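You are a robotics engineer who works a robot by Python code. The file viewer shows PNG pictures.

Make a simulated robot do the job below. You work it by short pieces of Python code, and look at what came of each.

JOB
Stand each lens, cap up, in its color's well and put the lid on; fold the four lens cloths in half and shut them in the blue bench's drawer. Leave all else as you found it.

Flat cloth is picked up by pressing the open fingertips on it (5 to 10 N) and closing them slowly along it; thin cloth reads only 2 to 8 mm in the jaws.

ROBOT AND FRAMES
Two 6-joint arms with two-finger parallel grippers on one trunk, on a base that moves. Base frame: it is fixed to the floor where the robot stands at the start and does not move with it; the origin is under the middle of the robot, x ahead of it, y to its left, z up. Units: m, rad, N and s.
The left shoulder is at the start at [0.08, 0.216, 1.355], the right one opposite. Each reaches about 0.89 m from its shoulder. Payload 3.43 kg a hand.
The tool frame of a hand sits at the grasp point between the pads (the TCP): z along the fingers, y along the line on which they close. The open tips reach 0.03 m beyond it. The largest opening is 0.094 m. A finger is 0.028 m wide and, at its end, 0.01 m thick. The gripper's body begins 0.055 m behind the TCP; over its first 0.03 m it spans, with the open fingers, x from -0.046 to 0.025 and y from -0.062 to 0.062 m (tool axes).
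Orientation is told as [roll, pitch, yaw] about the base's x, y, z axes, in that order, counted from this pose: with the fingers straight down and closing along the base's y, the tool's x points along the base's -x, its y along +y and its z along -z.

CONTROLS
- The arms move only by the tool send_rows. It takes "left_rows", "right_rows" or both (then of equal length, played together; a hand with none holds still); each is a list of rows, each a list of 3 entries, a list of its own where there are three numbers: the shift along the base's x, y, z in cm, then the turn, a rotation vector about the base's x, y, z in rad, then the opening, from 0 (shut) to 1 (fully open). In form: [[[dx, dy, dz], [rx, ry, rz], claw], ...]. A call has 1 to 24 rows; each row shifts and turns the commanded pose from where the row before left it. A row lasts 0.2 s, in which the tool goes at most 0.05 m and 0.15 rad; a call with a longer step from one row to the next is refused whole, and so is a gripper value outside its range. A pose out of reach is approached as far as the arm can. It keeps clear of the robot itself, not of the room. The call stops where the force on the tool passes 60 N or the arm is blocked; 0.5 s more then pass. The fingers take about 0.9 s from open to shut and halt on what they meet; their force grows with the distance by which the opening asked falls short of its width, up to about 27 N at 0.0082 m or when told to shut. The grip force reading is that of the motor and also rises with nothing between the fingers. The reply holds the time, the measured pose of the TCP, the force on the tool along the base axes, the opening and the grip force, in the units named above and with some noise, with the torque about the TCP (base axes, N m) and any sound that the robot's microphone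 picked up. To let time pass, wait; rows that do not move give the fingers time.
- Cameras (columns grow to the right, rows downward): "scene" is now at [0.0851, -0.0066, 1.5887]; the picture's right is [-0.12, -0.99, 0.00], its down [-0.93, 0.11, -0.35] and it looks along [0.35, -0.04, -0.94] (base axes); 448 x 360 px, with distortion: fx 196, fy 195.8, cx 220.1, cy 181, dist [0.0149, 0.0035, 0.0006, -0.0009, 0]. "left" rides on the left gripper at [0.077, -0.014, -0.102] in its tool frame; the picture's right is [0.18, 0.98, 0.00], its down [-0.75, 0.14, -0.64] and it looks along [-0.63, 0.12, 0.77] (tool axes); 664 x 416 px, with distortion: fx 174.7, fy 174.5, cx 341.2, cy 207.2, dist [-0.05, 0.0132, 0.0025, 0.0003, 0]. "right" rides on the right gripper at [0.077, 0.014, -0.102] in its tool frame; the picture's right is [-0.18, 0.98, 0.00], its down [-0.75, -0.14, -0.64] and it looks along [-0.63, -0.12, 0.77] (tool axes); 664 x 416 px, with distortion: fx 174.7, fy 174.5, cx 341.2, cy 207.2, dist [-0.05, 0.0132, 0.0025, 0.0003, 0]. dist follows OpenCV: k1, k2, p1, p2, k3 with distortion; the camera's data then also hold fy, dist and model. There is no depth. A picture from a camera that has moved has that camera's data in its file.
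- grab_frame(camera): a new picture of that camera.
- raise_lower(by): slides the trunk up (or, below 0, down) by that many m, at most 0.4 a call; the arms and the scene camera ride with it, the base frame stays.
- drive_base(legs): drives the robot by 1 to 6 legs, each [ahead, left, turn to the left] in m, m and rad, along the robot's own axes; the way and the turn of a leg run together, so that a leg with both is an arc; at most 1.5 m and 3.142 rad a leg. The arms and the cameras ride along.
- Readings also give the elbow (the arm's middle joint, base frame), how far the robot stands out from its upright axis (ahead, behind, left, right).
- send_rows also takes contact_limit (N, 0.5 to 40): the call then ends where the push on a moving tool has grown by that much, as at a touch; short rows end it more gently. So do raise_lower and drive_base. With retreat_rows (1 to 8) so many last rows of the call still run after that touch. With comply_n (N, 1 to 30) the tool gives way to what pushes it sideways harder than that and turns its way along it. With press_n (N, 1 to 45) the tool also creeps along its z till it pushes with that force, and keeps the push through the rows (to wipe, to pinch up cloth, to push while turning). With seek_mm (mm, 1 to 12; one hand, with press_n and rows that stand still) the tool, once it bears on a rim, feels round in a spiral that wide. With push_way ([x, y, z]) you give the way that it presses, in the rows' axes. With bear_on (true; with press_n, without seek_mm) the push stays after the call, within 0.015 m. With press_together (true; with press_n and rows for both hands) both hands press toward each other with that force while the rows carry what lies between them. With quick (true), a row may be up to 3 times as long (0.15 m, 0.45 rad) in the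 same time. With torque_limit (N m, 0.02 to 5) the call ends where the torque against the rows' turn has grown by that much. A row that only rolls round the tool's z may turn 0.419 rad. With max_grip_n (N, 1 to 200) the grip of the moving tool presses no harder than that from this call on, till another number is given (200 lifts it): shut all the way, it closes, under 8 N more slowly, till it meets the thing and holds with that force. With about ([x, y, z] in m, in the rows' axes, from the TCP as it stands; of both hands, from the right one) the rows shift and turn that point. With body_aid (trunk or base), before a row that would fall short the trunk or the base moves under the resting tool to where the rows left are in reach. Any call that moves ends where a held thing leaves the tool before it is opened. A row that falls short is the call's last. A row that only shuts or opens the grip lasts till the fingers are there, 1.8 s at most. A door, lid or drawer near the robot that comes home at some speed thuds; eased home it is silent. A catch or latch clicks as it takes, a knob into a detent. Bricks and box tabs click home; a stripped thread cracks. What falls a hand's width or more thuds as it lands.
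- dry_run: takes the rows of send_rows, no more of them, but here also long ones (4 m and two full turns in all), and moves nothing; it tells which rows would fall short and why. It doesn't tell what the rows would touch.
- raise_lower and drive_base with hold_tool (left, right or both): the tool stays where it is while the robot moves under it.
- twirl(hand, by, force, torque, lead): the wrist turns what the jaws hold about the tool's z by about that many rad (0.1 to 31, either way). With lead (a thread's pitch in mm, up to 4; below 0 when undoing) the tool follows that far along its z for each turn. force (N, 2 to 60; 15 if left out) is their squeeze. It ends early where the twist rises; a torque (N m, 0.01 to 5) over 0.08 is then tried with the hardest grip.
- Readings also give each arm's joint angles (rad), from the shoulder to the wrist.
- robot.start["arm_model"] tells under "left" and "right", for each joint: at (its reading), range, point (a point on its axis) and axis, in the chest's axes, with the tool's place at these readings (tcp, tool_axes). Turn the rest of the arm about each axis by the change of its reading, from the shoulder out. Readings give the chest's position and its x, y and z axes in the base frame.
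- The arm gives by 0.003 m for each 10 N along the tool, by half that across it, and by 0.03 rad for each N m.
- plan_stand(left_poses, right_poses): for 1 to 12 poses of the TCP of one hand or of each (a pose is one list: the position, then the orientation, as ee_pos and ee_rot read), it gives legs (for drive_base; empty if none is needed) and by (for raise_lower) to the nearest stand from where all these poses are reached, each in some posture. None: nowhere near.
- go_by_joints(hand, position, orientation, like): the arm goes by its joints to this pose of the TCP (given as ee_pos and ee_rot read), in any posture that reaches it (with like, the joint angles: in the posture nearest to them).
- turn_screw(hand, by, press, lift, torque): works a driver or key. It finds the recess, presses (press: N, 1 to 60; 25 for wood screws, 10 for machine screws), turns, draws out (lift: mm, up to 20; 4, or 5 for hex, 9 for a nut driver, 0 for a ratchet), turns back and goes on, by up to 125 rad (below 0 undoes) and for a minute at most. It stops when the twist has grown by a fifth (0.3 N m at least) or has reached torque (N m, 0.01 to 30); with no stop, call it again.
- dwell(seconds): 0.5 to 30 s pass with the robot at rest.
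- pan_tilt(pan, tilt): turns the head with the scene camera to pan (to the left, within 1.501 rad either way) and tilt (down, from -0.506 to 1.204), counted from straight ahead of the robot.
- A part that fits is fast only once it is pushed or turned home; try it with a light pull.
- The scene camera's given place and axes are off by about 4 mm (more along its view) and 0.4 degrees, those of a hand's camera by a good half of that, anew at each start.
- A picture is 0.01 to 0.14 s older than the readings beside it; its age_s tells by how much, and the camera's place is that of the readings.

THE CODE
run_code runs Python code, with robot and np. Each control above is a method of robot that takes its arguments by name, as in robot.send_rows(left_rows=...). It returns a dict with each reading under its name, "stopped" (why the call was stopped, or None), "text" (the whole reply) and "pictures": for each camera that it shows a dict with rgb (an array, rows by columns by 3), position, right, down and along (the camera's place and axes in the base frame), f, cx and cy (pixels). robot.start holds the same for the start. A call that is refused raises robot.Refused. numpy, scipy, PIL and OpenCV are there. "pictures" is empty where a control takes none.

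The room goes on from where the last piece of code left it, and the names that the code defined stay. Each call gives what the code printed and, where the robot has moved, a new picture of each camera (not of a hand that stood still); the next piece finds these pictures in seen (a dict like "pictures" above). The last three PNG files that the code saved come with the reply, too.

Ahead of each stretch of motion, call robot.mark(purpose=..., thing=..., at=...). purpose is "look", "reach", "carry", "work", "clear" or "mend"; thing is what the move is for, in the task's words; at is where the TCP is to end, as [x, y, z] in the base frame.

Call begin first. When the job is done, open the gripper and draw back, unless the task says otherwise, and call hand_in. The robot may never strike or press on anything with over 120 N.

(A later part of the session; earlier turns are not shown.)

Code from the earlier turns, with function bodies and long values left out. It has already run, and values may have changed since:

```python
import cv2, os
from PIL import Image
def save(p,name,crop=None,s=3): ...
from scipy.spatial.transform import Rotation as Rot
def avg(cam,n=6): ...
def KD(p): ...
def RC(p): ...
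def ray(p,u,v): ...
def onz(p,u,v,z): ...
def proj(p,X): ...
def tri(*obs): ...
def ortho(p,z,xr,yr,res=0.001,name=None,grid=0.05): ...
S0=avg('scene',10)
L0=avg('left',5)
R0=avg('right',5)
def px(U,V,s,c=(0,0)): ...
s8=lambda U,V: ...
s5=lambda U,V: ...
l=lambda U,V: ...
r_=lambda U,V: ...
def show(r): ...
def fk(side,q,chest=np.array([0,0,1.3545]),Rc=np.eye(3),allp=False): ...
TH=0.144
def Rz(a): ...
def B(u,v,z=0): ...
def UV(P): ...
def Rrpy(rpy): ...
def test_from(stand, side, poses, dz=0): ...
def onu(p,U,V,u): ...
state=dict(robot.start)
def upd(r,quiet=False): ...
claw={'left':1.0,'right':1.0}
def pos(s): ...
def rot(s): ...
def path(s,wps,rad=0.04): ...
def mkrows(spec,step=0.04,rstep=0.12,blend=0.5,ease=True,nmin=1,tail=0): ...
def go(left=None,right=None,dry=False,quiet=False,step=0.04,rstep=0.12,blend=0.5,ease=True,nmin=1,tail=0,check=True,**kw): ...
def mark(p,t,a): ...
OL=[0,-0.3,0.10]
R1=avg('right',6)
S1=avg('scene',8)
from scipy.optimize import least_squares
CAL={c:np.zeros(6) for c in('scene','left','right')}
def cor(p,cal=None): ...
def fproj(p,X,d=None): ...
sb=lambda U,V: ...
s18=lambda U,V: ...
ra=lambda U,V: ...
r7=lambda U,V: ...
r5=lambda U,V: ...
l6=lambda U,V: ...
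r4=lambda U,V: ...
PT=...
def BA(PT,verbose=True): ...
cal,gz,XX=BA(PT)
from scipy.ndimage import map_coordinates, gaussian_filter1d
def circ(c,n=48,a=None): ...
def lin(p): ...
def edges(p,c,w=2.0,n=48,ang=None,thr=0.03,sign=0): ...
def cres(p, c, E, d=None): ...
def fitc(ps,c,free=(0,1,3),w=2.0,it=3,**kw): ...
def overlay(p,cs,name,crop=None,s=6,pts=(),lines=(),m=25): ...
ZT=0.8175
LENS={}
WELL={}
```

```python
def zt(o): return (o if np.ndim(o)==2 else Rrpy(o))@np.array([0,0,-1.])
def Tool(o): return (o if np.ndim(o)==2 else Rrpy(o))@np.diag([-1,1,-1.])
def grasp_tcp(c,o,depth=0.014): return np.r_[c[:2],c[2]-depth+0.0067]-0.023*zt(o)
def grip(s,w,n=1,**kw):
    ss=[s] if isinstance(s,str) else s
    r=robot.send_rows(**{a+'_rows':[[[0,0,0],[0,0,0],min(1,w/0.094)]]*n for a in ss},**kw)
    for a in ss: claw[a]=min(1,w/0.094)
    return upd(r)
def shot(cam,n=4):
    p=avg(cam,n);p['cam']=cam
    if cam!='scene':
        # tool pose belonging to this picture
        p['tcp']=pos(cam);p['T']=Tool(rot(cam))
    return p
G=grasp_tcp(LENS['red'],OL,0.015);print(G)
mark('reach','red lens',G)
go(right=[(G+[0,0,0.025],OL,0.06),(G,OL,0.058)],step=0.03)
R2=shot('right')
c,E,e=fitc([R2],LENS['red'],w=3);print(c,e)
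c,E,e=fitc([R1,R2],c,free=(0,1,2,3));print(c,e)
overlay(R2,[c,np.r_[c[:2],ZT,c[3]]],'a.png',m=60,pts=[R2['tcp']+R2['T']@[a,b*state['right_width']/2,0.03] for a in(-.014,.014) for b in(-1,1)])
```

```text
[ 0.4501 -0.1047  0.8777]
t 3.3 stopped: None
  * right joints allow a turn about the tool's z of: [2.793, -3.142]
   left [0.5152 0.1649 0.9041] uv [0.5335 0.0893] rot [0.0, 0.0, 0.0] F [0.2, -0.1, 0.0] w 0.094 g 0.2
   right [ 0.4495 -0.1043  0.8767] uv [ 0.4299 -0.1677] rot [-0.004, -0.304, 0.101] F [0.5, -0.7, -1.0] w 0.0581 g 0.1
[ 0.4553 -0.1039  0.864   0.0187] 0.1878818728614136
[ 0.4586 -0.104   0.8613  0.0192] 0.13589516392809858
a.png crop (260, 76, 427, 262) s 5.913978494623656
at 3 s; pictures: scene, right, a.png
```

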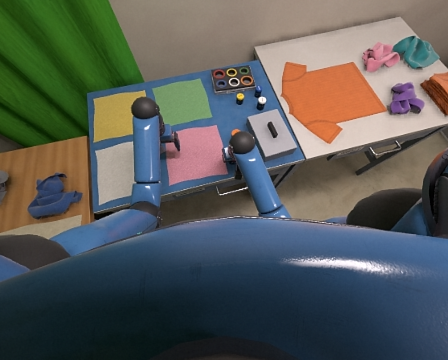

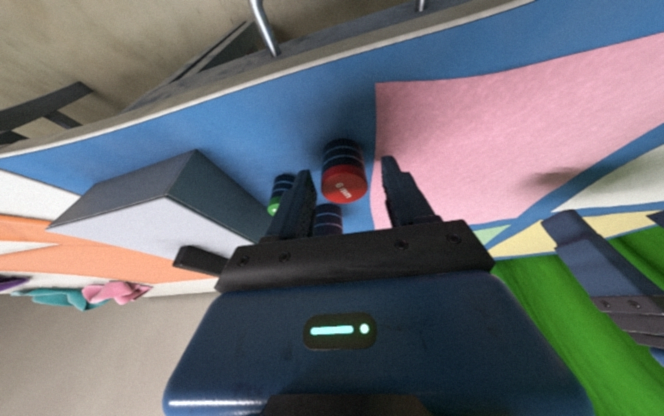

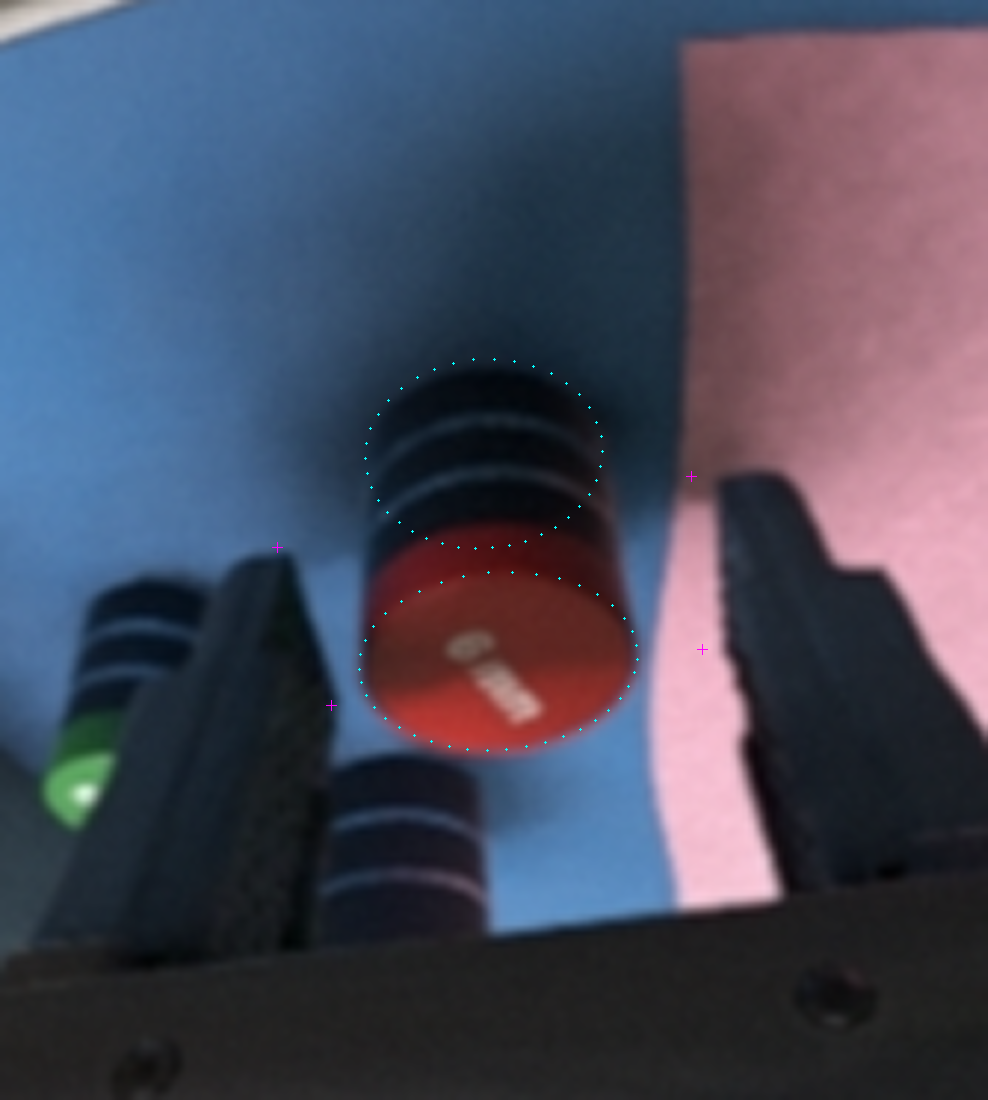

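```python
grip('right',0,max_grip_n=18)
R3=shot('right')
c,E,e=fitc([R3],np.r_[0.4586,-0.102,0.8613,0.0192],w=3);print(c,e)
overlay(R3,[c,np.r_[c[:2],ZT,c[3]]],'a.png',(290,120,410,240),9)
save(R0,'b.png',(270,135,440,225),8)
save(R2,'c.png',(270,135,440,225),8)
```

```text
t 4.9 stopped: None
  * right joints allow a turn about the tool's z of: [2.793, -3.142]
   left [0.5151 0.1649 0.9041] uv [0.5334 0.0893] rot [0.0, 0.0, 0.0] F [0.2, 0.0, 0.0] w 0.094 g 0.0
   right [ 0.4495 -0.1043  0.8771] uv [ 0.4299 -0.1677] rot [-0.003, -0.305, 0.101] F [-0.2, -0.6, 0.1] w 0.0382 g 15.6
[ 0.4595 -0.1016  0.8613  0.0192] 0.3667052150324502
a.png crop (290, 120, 410, 240) s 9
at 5 s; pictures: scene, right, a.png, b.png, c.png
```

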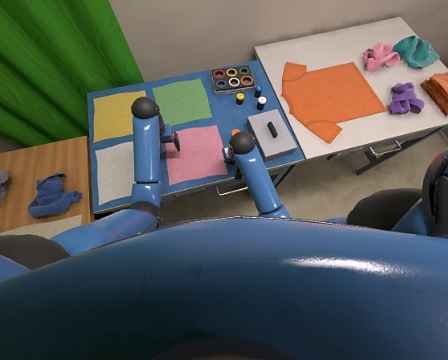

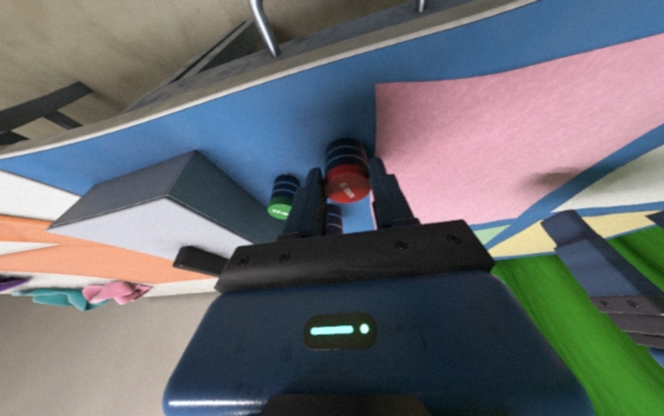

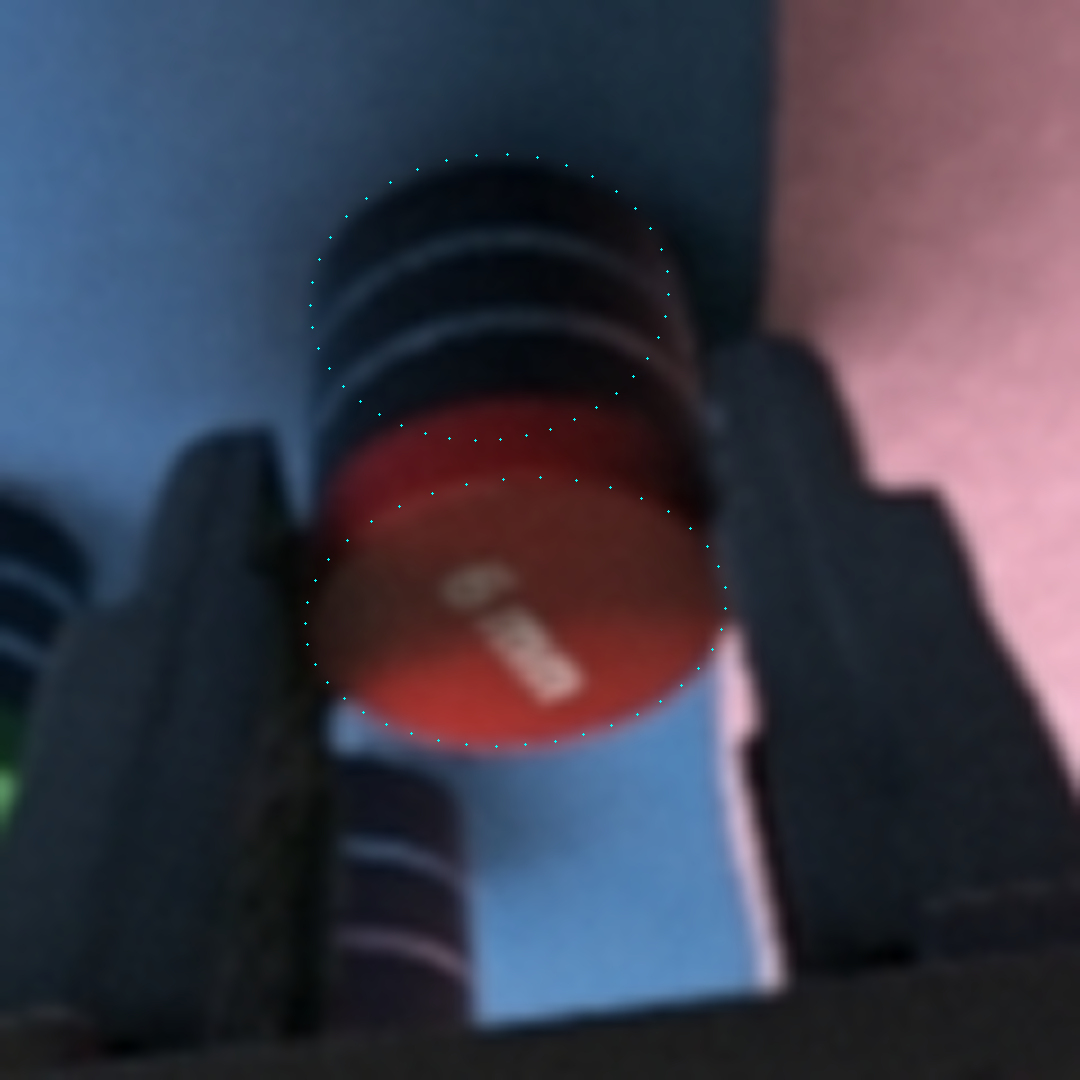

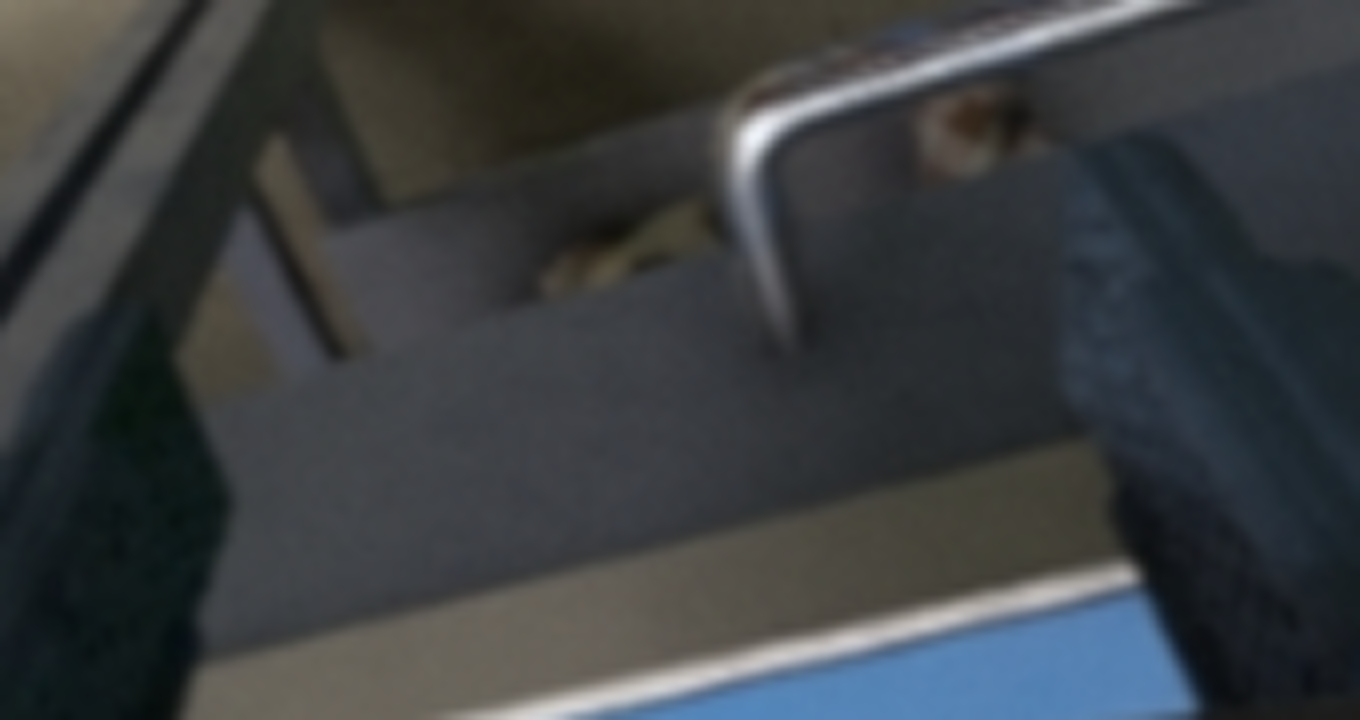

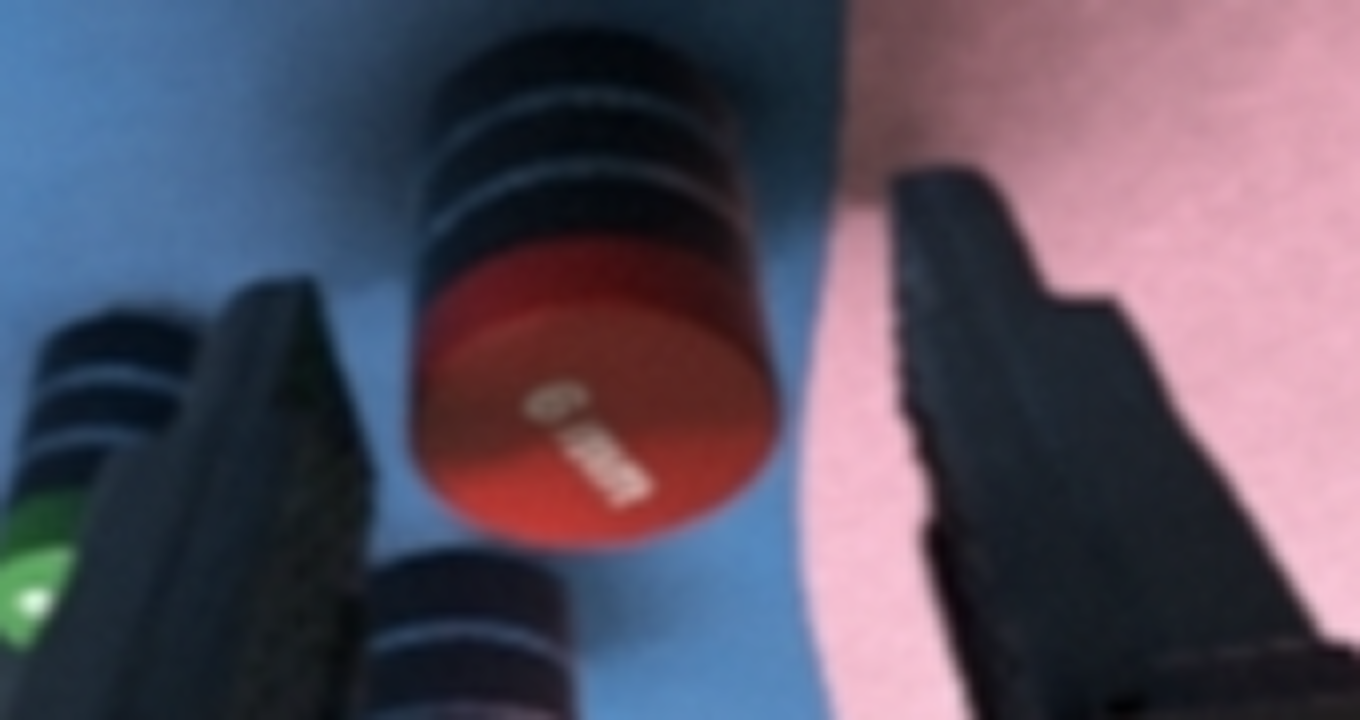

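```python
mark('carry','red lens',[0.93,-0.103,0.88])
go(right=[(pos('right')+[0.003,0,0.08],OL)],quiet=True)
r=upd(robot.drive_base(legs=[[0.1743,-0.0577,TH]]));print(r['robot x, y, heading'],r['chest position'],r['chest axes'])
R4=shot('right');S2=shot('scene',8)
save(R3,'a.png',(30,60,664,280),2.4)
save(R2,'b.png',(30,60,330,280),5)
save(S2,'c.png',(60,40,380,260),4.5)
```

```text
t 8.8 stopped: None
   left [0.6675 0.1897 0.904 ] uv [0.6878 0.0919] rot [0.0, 0.002, 0.138] F [-0.5, -1.1, 0.1] w 0.094 g 0.0
   right [ 0.6423 -0.086   0.9573] uv [ 0.6233 -0.1773] rot [0.0, -0.297, 0.237] F [1.2, 0.2, -2.4] w 0.0382 g 15.9
[0.1805, -0.0458, 0.134] [0.1802, -0.0443, 1.3545] [[0.9906, 0.137, -0.0005], [-0.137, 0.9906, 0.0], [0.0004, 0.0001, 1.0]]
at 9 s; pictures: scene, right, left, a.png, b.png, c.png
```

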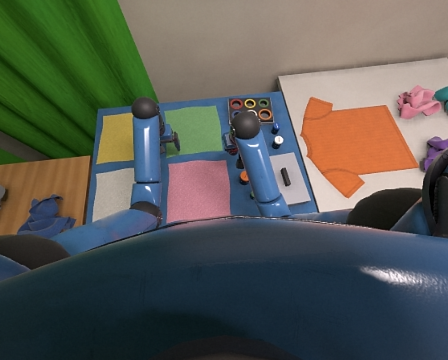

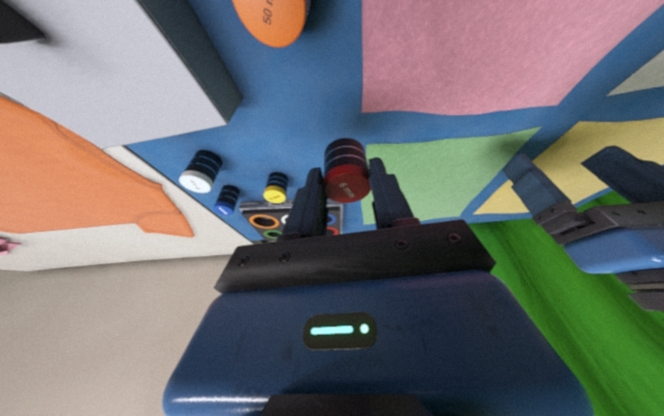

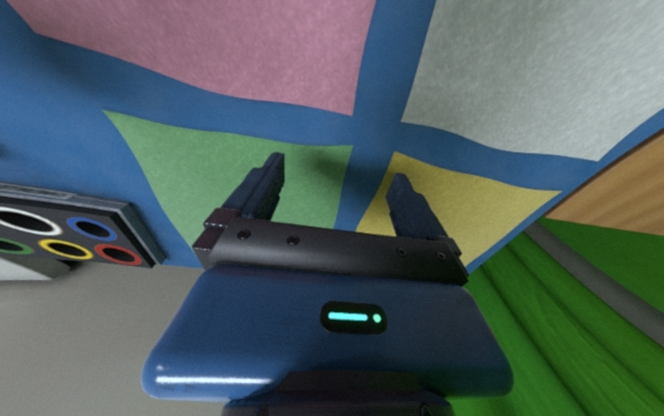

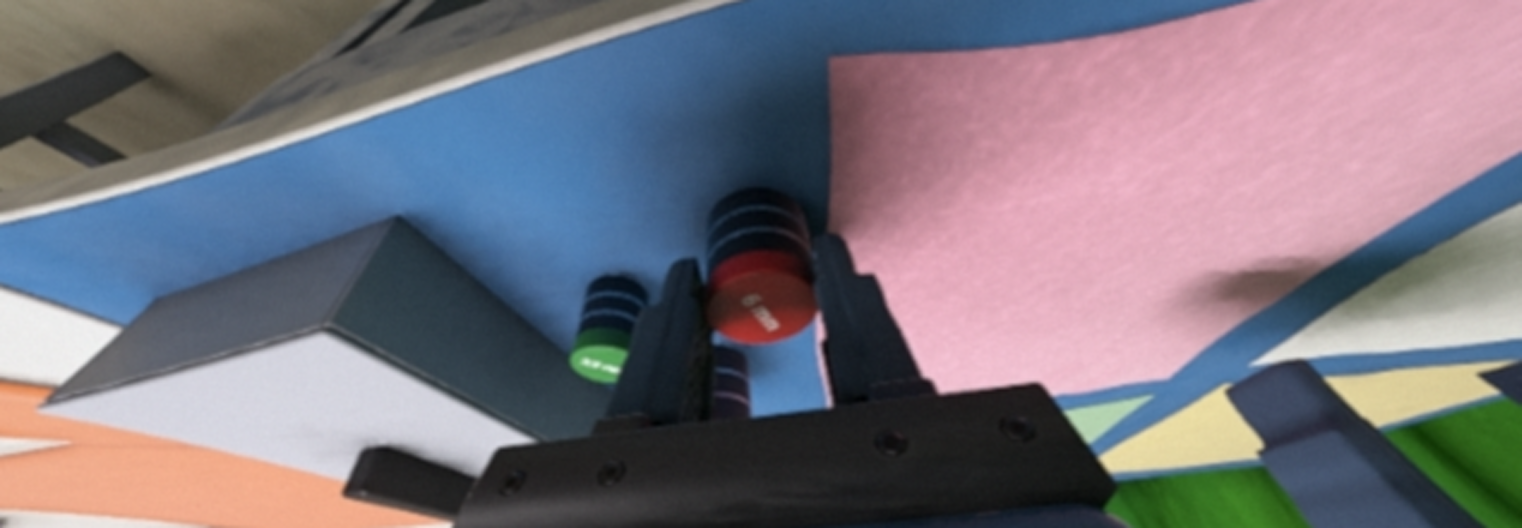

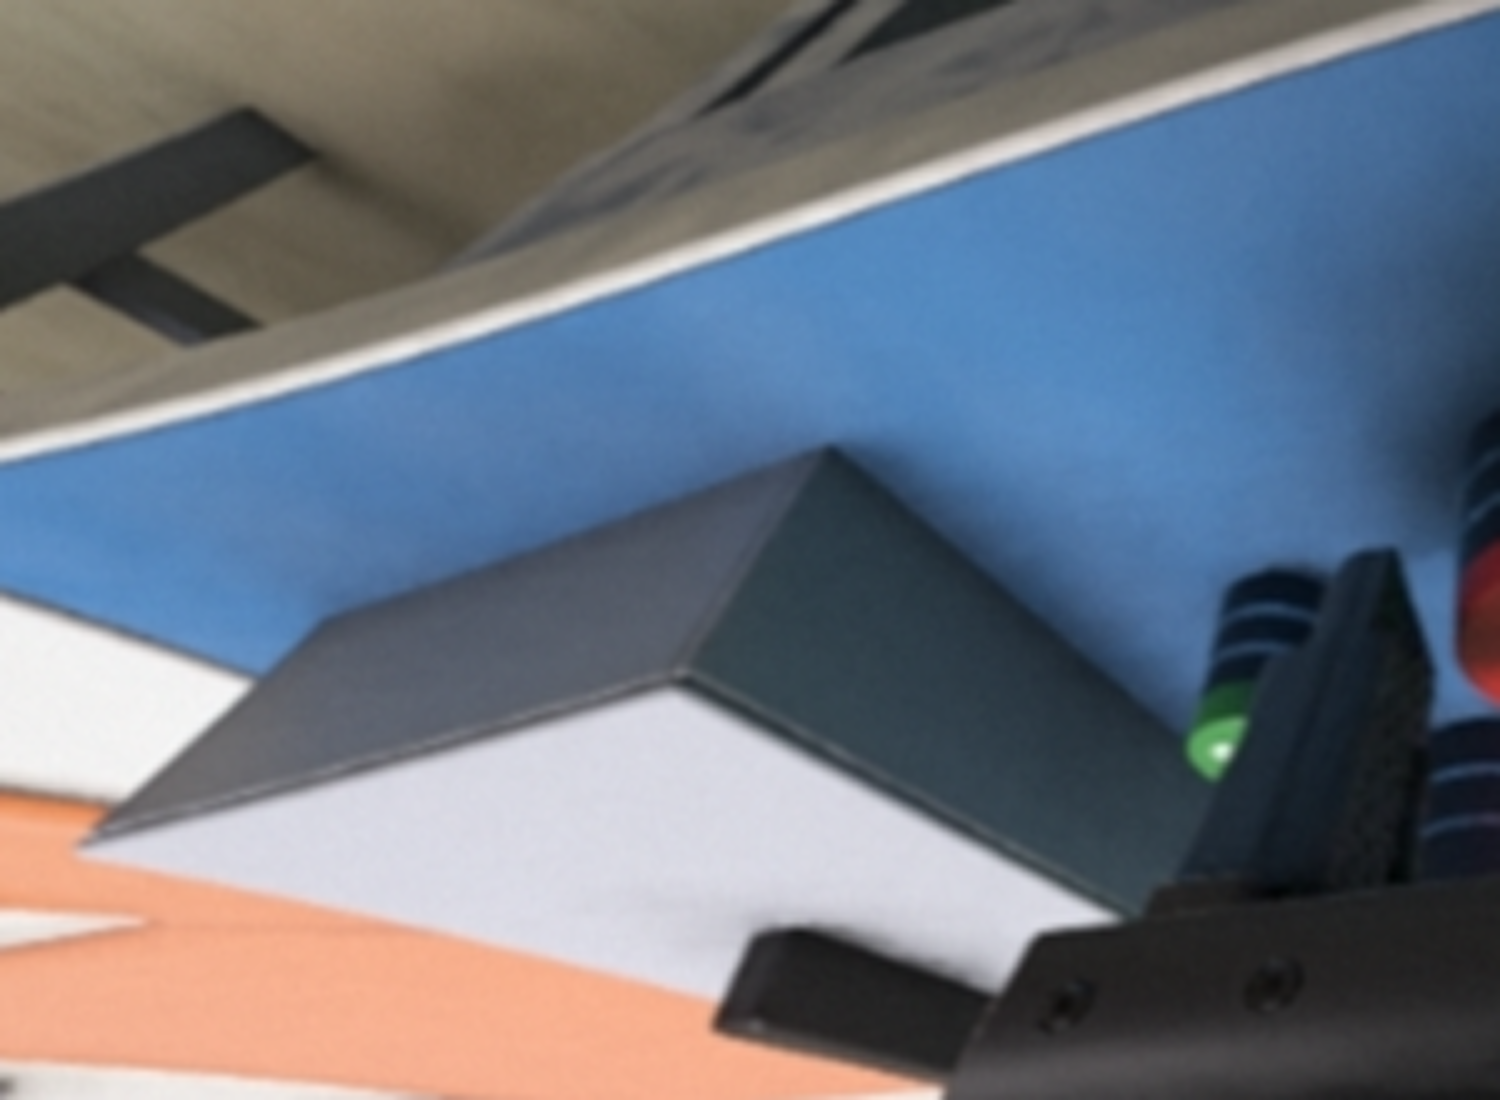

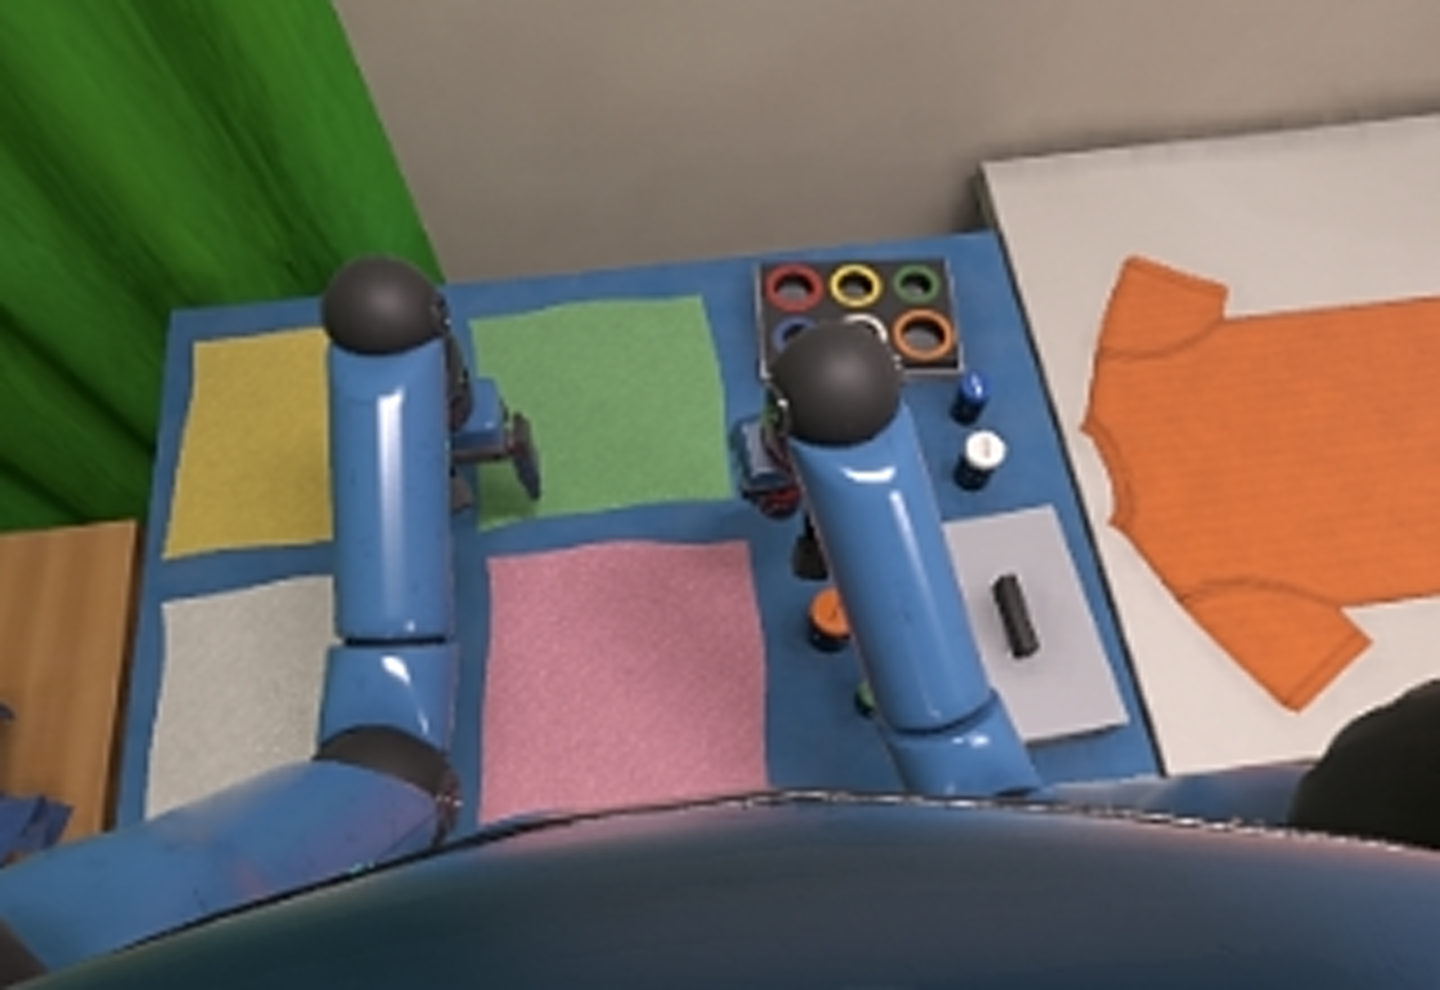

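```python
L1=shot('left')
save(L1,'a.png',(0,0,664,290),2.4)
save(R4,'b.png',(0,0,380,260),4)
save(R4,'c.png',(340,60,664,240),4.8)
```

```text
at 9 s; pictures: a.png, b.png, c.png
```

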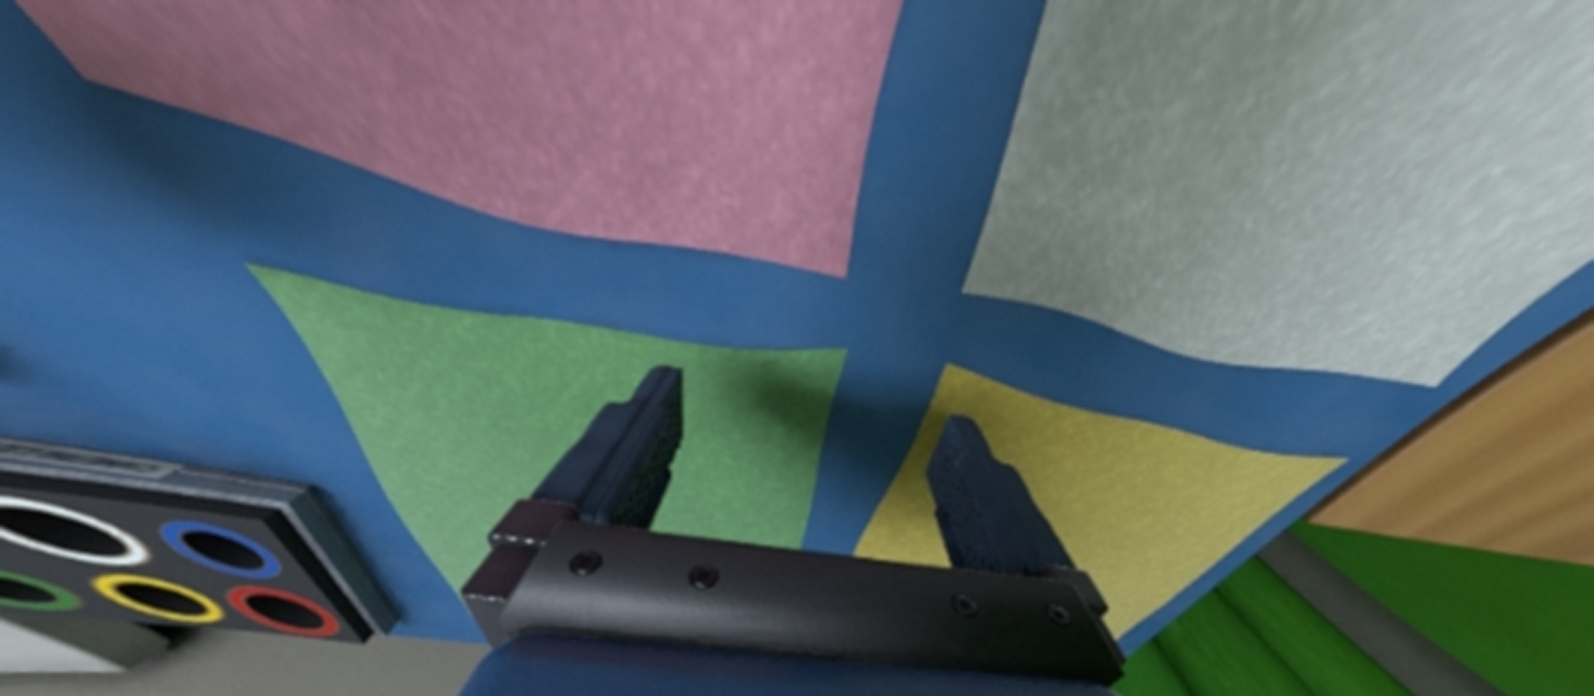

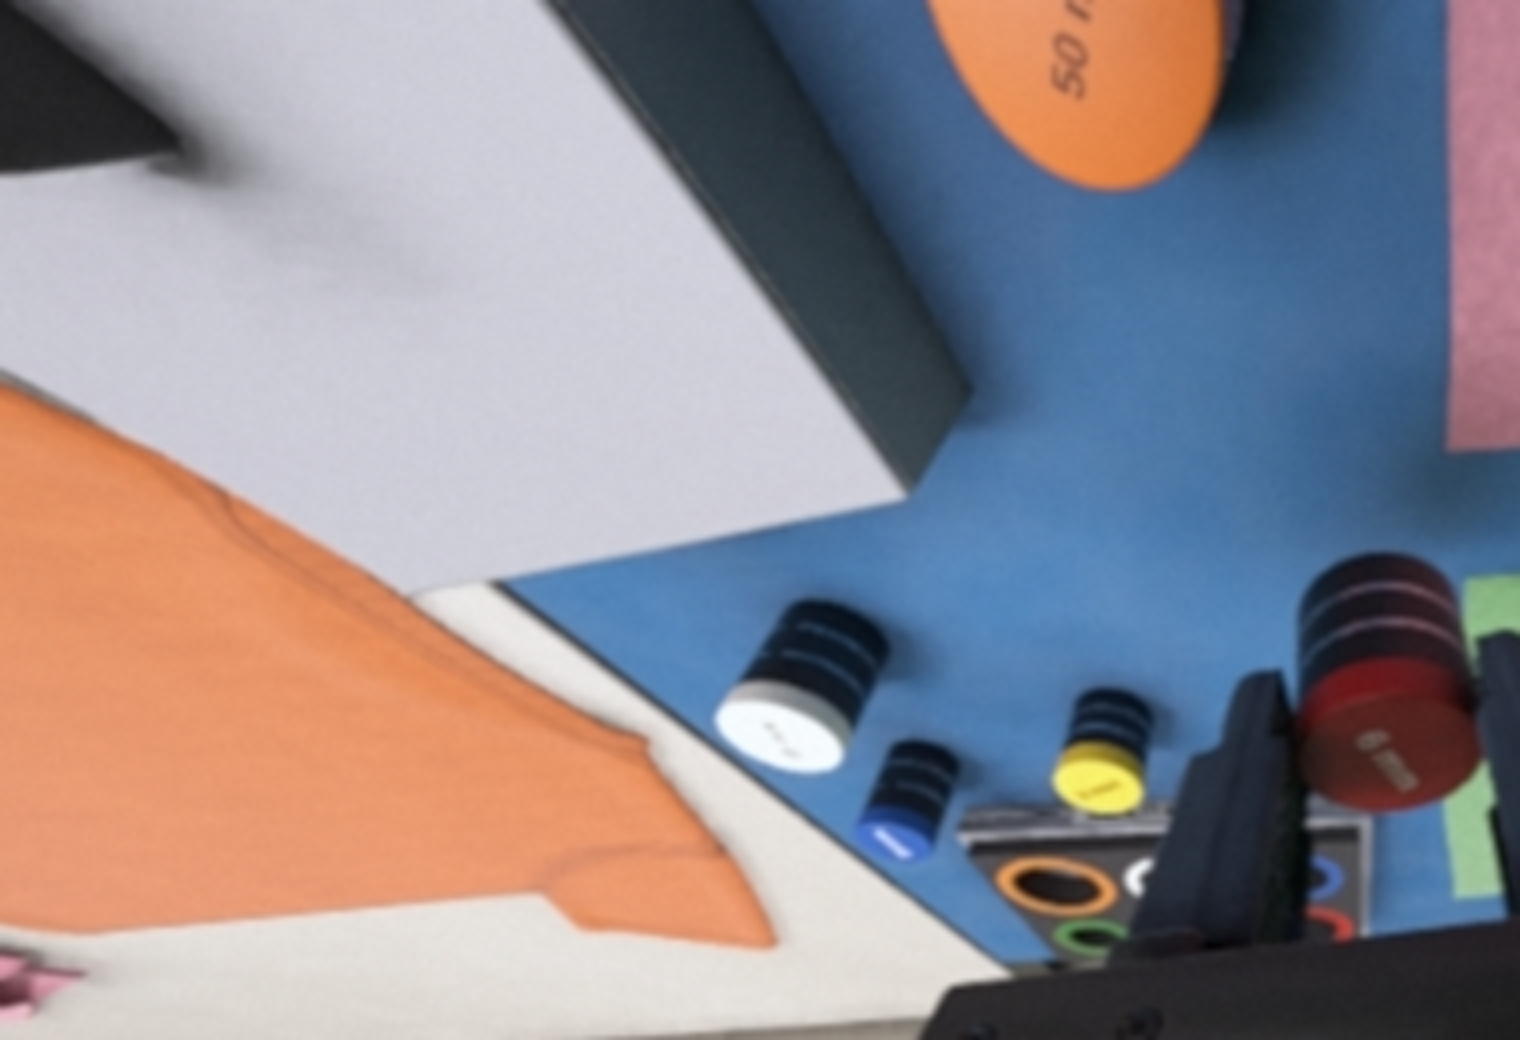

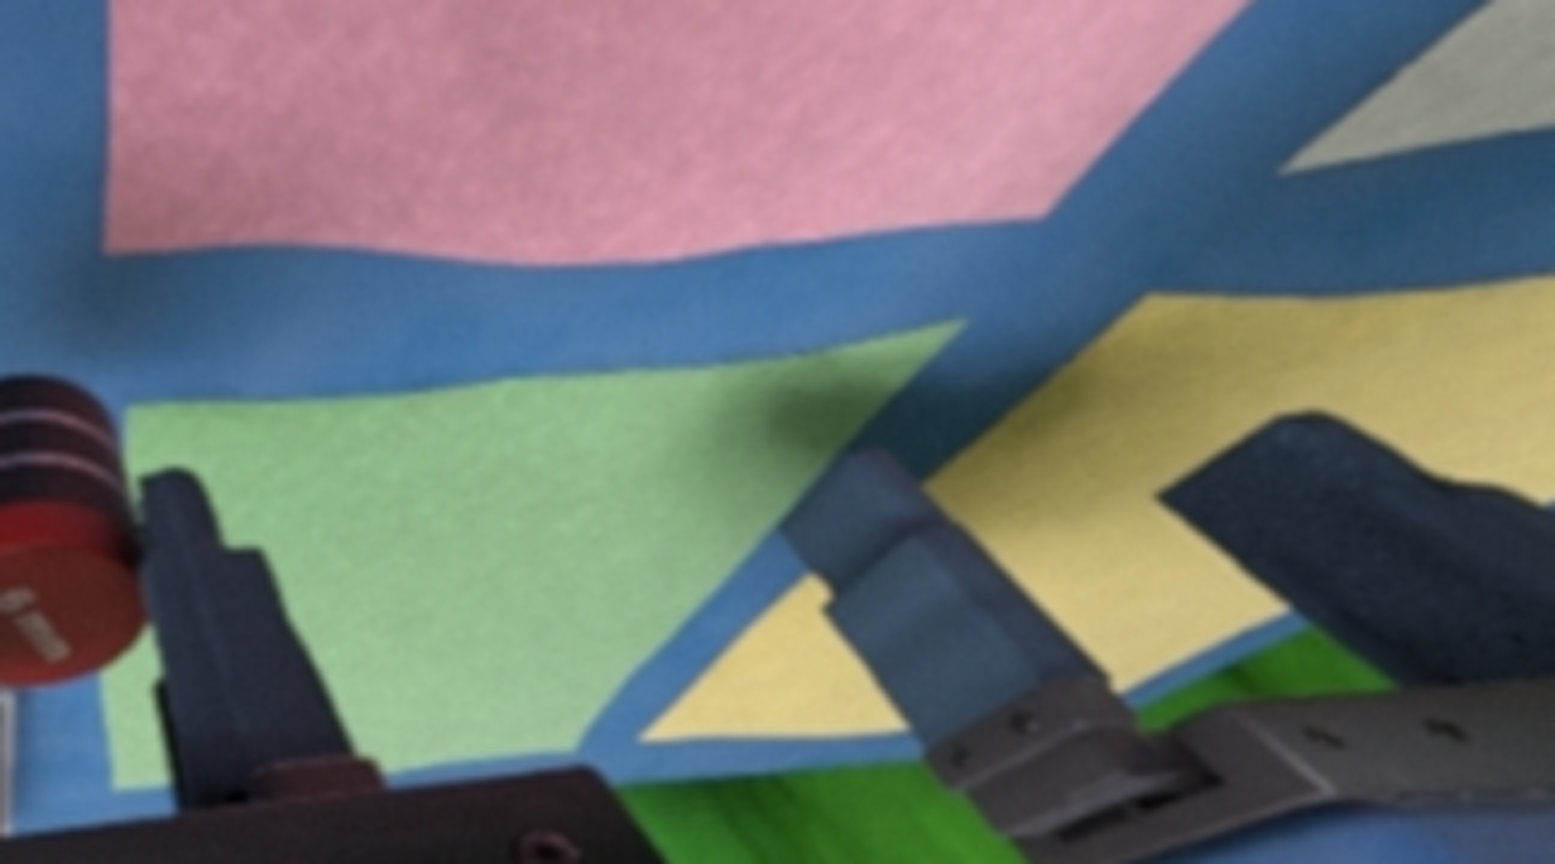

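```python
def mk(p,s,c=(0,0)): return lambda U,V:(p,*px(U,V,s,c))
l1=mk(L1,2.4);r4a=mk(R4,4);r4b=mk(R4,4.8,(340,60));s2=mk(S2,4.5,(60,40));r2=mk(R2,5,(30,60));r3=mk(R3,2.4,(30,60))
def add(n,g,*o):
    if n in PT: PT[n][1].extend(o)
    else: PT[n]=(g,list(o))
add('pinkFR',0,l1(86,77),r4b(104,255),s2(749,541))
add('greenNR',0,l1(244,263),r4b(124,406),s2(732,497))
add('pinkFL',0,l1(847,278),r4b(1044,217),s2(488,559))
add('greenNL',0,l1(847,348),r4b(970,317),s2(479,530))
add('whiteFR',0,l1(963,292),r4b(1276,175))
add('whiteFL',0,l1(1438,387),s2(162,603))
add('yelNL',0,l1(1352,459),s2(163,559))
add('yelNR','cloth',l1(946,362),r4b(1146,293))
add('greenFR','cloth',sb(923,66),r4b(113,790),s2(701,295))
add('greenFL','cloth',sb(537,148),r4b(577,750),s2(470,320))
add('yelFR','cloth',sb(478,159),r4b(636,742))
add('yelFL','cloth',sb(66,233),s2(195,342))
add('pinkNR',0,r3(829,57))
add('lidbFL',0,r4a(974,390))
add('lidbNR',0,r2(325,620))
add('lidtNR',0,r2(74,852),s2(1128,722))
add('lidbNL','table',r2(830,445),r5(912,228))
add('lidtNL','lid',r2(678,692),r5(812,374))
add('lidtFL','lid',r4a(908,497),s8(418,540))
add('lidtFR','lid',s8(661,472),s2(1053,505))
for n in ('cred','cgreen','corange','cyellow','cblue','worange','wwhite','wgreen','wyellow'): PT.pop(n,None)
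# circle observations: name -> dict(c, group, list of (pic, edge points))
CI={}
def addc(n,c,ps,g=None,w=2.0,**kw):
    if n not in CI: CI[n]=dict(c=np.array(c,float),g=g,obs=[])
    for p in ps:
        cc,E,e=fitc([p],CI[n]['c'],free=(0,1),w=w,**kw);CI[n]['obs'].append((p,E[0]));print(n,p['cam'],len(E[0]),round(e,2),np.round((cc-CI[n]['c'])[:2]*1000,1))
for n in WELL: addc('w'+n,WELL[n],[S0],'well',w=1.2,sign=-1)
for n in('red','yellow','green','orange'): addc('w'+n,WELL[n],[S2],'well',w=1.5,sign=-1)
for n in('red','yellow','blue'): addc('w'+n,WELL[n],[L1],'well',w=3,sign=-1)
for n in('orange','white','yellow'): addc('w'+n,WELL[n],[L0],'well',w=2,sign=-1)
addc('worange',0,[R4],w=2,sign=-1)
addc('lred',[0.4586,-0.104,0.8613,0.0192],[R1,R2,S0])
addc('lgreen',LENS['green'],[R1,S0]);addc('lorange',LENS['orange'],[R1,S0])
addc('lyellow',LENS['yellow'],[S0,L0,R4]);addc('lwhite',LENS['white'],[S0,S2,R4],w=3)
# fingertips: (pic, side, width, sign, u, v), near inner corner
for p,P,rp in((R0,robot.start['right_ee_pos'],[0,0,0]),(L0,robot.start['left_ee_pos'],[0,0,0]),(R1,[0.4552,-0.1082,0.9452],[0,-0.298,0.101])): p['tcp']=np.array(P);p['T']=Tool(rp)
f8=lambda p,U,V:(p,*px(U,V,8,(270,135)))
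FT=[(0.0581,-1,*f8(R2,315,277)),(0.0581,1,*f8(R2,893,176)),(0.094,1,*f8(R0,1062,152)),(0.0651,-1,*r7(315,635)),(0.0651,1,*r7(882,538)),
    (0.0382,-1,*r4a(1281,672)),(0.0382,1,*r4b(141,480)),(0.094,-1,*l1(681,369)),(0.094,1,*l1(950,416))]
CAMT={}
for c,p in(('right',R2),('left',L1)):
    CAMT[c]=(p['T'].T@(p['position']-p['tcp']),RC(p)@p['T']);print(c,CAMT[c])
def toolpic(p):
    q={k:p[k] for k in('f','fy','cx','cy','dist','cam','rgb')};q['position'],R=CAMT[p['cam']];q['right'],q['down'],q['along']=R;q['_R']=R;return q
def BA2(verbose=True):
    names=list(PT);groups=['table','lid','h','well'];cn=list(CI)
    X0=np.array([tri(*[(cor(p),u,v) for p,u,v in PT[n][1]])[0] for n in names]);cams=['scene','left','right']
    sig={'scene':np.r_[.003,.003,.006,[.005]*3],'left':np.r_[[.0025]*3,[.0035]*3],'right':np.r_[[.0025]*3,[.0035]*3]}
    TP={id(p):toolpic(p) for _,_,p,_,_ in FT}
    def un(x): return {c:x[6*i:6*i+6] for i,c in enumerate(cams)},dict(zip(groups,x[18:22])),x[22:25],x[25:25+3*len(names)].reshape(-1,3),x[25+3*len(names):].reshape(-1,4)
    def res(x):
        cal,gz,ft,X,C=un(x);r=[cal[c]/sig[c] for c in cams]+[(ft-[0.014,0.0,0.03])/[.001,.001,.001]]
        for i,n in enumerate(names):
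            g,obs=PT[n]
            if g: r.append([(X[i,2]-(gz['table']+0.0015 if g=='cloth' else gz[g]))/0.0007])
            for p,u,v in obs: r.append((fproj(p,X[i],cal[p['cam']])[0]-[u,v])/(0.3 if p['cam']=='scene' else 0.6))
        for w,sg,p,u,v in FT: r.append((fproj(TP[id(p)],[ft[0],sg*(w/2+ft[1]),ft[2]],cal[p['cam']])[0]-[u,v])/0.5)
        for i,n in enumerate(cn):
            if CI[n]['g']: r.append([(C[i,2]-gz[CI[n]['g']])/0.0003])
            for p,E in CI[n]['obs']:
                e=cres(p,C[i],E,cal[p['cam']]);e=0.3*np.arcsinh(e/0.3)
                r.append(e/(0.7 if p['cam']=='scene' else 1.5))
        return np.concatenate(r)
    x0=np.r_[np.concatenate([CAL[c] for c in cams]),[gz[g] for g in groups],0.014,0,0.03,X0.ravel(),np.concatenate([CI[n]['c'] for n in cn])]
    s=least_squares(res,x0,loss='soft_l1',x_scale=0.003,max_nfev=15,diff_step=None)
    cal,g2,ft,X,C=un(s.x);sd=np.sqrt(np.diag(np.linalg.inv(s.jac.T@s.jac)))
    for i,c in enumerate(cams): print(c,cal[c],'sd',sd[6*i:6*i+6])
    print(g2,sd[18:22],'ft',ft);CAL.update(cal);gz.update(g2)
    for i,n in enumerate(cn): CI[n]['c']=C[i].copy();print(n,C[i],[round(float(np.median(abs(cres(p,C[i],E)))),2) for p,E in CI[n]['obs']])
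    print([np.round(fproj(TP[id(p)],[ft[0],sg*(w/2+ft[1]),ft[2]])[0]-[u,v],1).tolist() for w,sg,p,u,v in FT])
    for i,n in enumerate(names):
        XX[n]=X[i]
        if verbose: print(n,X[i],[np.round(fproj(p,X[i])[0]-[u,v],1).tolist() for p,u,v in PT[n][1]])
import time;t0=time.time();BA2();print(time.time()-t0)
```

```text
wred scene 48 0.1 [-0.  -0.1]
wyellow scene 48 0.1 [ 0. -0.]
wgreen scene 48 0.1 [-0.1 -0. ]
wblue scene 48 0.1 [-0.1  0. ]
wwhite scene 48 0.09 [-0. -0.]
worange scene 48 0.1 [-0.   0.1]
wred scene 48 0.1 [ 0.6 -0.8]
wyellow scene 48 0.1 [ 0.6 -0.3]
wgreen scene 48 0.1 [ 0.4 -0.6]
worange scene 48 0.11 [ 0.7 -0.6]
wred left 48 0.18 [ 2.  -0.4]
wyellow left 48 0.21 [ 3.1 -0.3]
wblue left 43 0.32 [4.2 0.4]
worange left 48 0.3 [0.2 1.4]
wwhite left 48 0.26 [0.4 1.5]
wyellow left 48 0.28 [-0.8  2. ]
worange right 48 0.2 [ 1.7 -1. ]
lred right 48 0.1 [-0. -0.]
lred right 48 0.2 [-0.1  0. ]
lred scene 48 0.08 [-0.7 -1.4]
lgreen right 48 0.19 [-0.  0.]
lgreen scene 48 0.28 [-1.5 -0.7]
lorange right 48 0.1 [0. 0.]
lorange scene 48 0.1 [-2.4 -0. ]
lyellow scene 48 0.15 [-0.  0.]
lyellow left 48 0.25 [2.8 0.4]
lyellow right 48 0.1 [ 2.5 -0.8]
lwhite scene 48 0.19 [0. 0.]
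lwhite scene 48 0.19 [ 1.5 -0.6]
lwhite right 48 0.11 [ 2.6 -0.4]
right (array([ 0.0758,  0.0141, -0.1025]), array([[-0.1841,  0.9829,  0.0004],
       [-0.7549, -0.1411, -0.6404],
       [-0.6295, -0.1182,  0.768 ]]))
left (array([ 0.0768, -0.0137, -0.1021]), array([[ 0.184 ,  0.9829,  0.0002],
       [-0.7543,  0.1414, -0.6411],
       [-0.6302,  0.1178,  0.7674]]))
scene [ 0.     -0.0005  0.0031  0.0002 -0.0026  0.0002] sd [0.0014 0.0017 0.0019 0.0019 0.0016 0.0014]
left [ 0.0008  0.001  -0.002   0.0039 -0.0028 -0.002 ] sd [0.0005 0.001  0.0012 0.0019 0.0016 0.0013]
right [-0.0038  0.0004  0.0004 -0.0012  0.0041  0.0036] sd [0.0003 0.0009 0.0013 0.0016 0.0015 0.0012]
{'table': np.float64(0.8183228750200614), 'lid': np.float64(0.873283256712085), 'h': np.float64(0.7376960439699838), 'well': np.float64(0.8469764369377873)} [0.0013 0.0014 0.0026 0.0014] ft [0.0132 0.0011 0.0304]
wred [ 0.9314 -0.1051  0.847   0.0296] [0.12, 0.11, 0.2]
wyellow [ 0.9349 -0.1692  0.847   0.0263] [0.08, 0.1, 0.19, 0.3]
wgreen [ 0.9384 -0.233   0.847   0.0245] [0.1, 0.08]
wblue [ 0.8677 -0.108   0.847   0.0256] [0.18, 0.26]
wwhite [ 0.8704 -0.1721  0.847   0.0275] [0.09, 0.32]
worange [ 0.8737 -0.2364  0.847   0.0306] [0.09, 0.16, 0.35, 0.21]
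lred [ 0.4582 -0.1067  0.8609  0.0193] [0.12, 0.27, 0.11]
lgreen [ 0.4859 -0.1689  0.8615  0.0137] [0.27, 0.26]
lorange [ 0.5555 -0.1348  0.8763  0.0212] [0.11, 0.14]
lyellow [ 0.7676 -0.1858  0.8603  0.0174] [0.14, 0.16, 0.17]
lwhite [ 0.7223 -0.2788  0.8725  0.0183] [0.15, 0.17, 0.11]
[[-0.2, 0.2], [-0.3, 0.6], [1.3, -0.0], [0.2, -0.2], [-0.3, 0.0], [0.2, -0.2], [-0.5, -0.4], [-0.2, 0.3], [0.4, -0.1]]
pinkNR [ 0.3985 -0.079   0.8198] [[0.3, 0.1], [0.2, 0.2], [-0.0, -0.1]]
pinkFR [ 0.6501 -0.0587  0.8191] [[-0.2, -0.0], [0.4, -0.1], [-0.0, -0.5], [-0.3, 0.4], [-0.1, -0.2], [-0.5, -0.2]]
greenNR [ 0.6957 -0.0458  0.8204] [[0.4, 0.1], [0.2, 0.5], [0.4, -0.2], [-0.1, 0.1], [0.5, 0.2]]
pinkFL [0.6262 0.19   0.8197] [[0.2, 0.5], [0.6, 0.4], [-1.3, 0.5], [-0.0, -0.4], [-0.0, -0.5], [-0.4, -0.2]]
greenNL [0.6543 0.2004 0.8199] [[0.4, 0.2], [0.2, -0.3], [-0.2, 0.1], [-0.3, 0.1], [-0.1, 0.3]]
whiteFL [0.575  0.4851 0.8199] [[-0.1, -0.0], [0.4, 0.1], [-0.3, -0.5], [-0.0, -0.1]]
yelNL [0.6183 0.4952 0.8199] [[0.3, 0.1], [0.6, 0.4], [-0.4, 0.0], [-0.2, 0.3]]
whiteFR [0.6158 0.2383 0.8198] [[0.1, 0.7], [0.0, -0.1], [-0.1, 0.0], [-0.1, -0.3]]
tabNR [ 0.4293 -0.4219  0.8178] [[-0.5, -0.2], [-1.0, 0.5], [1.1, -0.1]]
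lidbFL [ 0.6361 -0.1958  0.8185] [[0.0, 0.6], [0.1, 0.0], [-0.1, 0.2]]
lidbNR [ 0.462  -0.3764  0.8184] [[0.1, 0.1], [-0.1, -0.2], [0.2, 0.1]]
lidtNR [ 0.4613 -0.3742  0.8733] [[0.0, -0.1], [-0.1, 0.2], [-0.1, -0.3], [-0.3, -0.2]]
hR [ 0.3527 -0.1659  0.7377] [[-0.1, 0.9], [-0.1, 0.3]]
hL [ 0.336  -0.039   0.7377] [[-0.0, -0.2], [-0.0, -0.2]]
yelNR [0.6455 0.2467 0.8197] [[-0.1, 0.0], [0.1, 0.1]]
greenFR [ 0.9436 -0.008   0.8198] [[-0.1, 0.1], [0.1, 0.2], [0.2, -0.1]]
greenFL [0.904  0.238  0.8199] [[-0.1, -0.0], [-1.0, -0.1], [-0.2, 0.1]]
yelFR [0.8994 0.2737 0.8196] [[0.1, -0.0], [0.2, 0.4]]
yelFL [0.8668 0.5187 0.8204] [[0.2, -0.0], [-0.0, 0.4]]
lidbNL [ 0.4342 -0.237   0.8182] [[0.1, 0.3], [-0.1, -0.3]]
lidtNL [ 0.4342 -0.2363  0.8733] [[-0.0, -0.0], [0.1, 0.0]]
lidtFL [ 0.6355 -0.1956  0.8733] [[0.2, -0.3], [0.3, -0.5]]
lidtFR [ 0.6631 -0.3364  0.8732] [[-0.1, -0.1], [0.1, 0.1]]
16.13768172264099
at 9 s; pictures: none, as the robot has not moved
```

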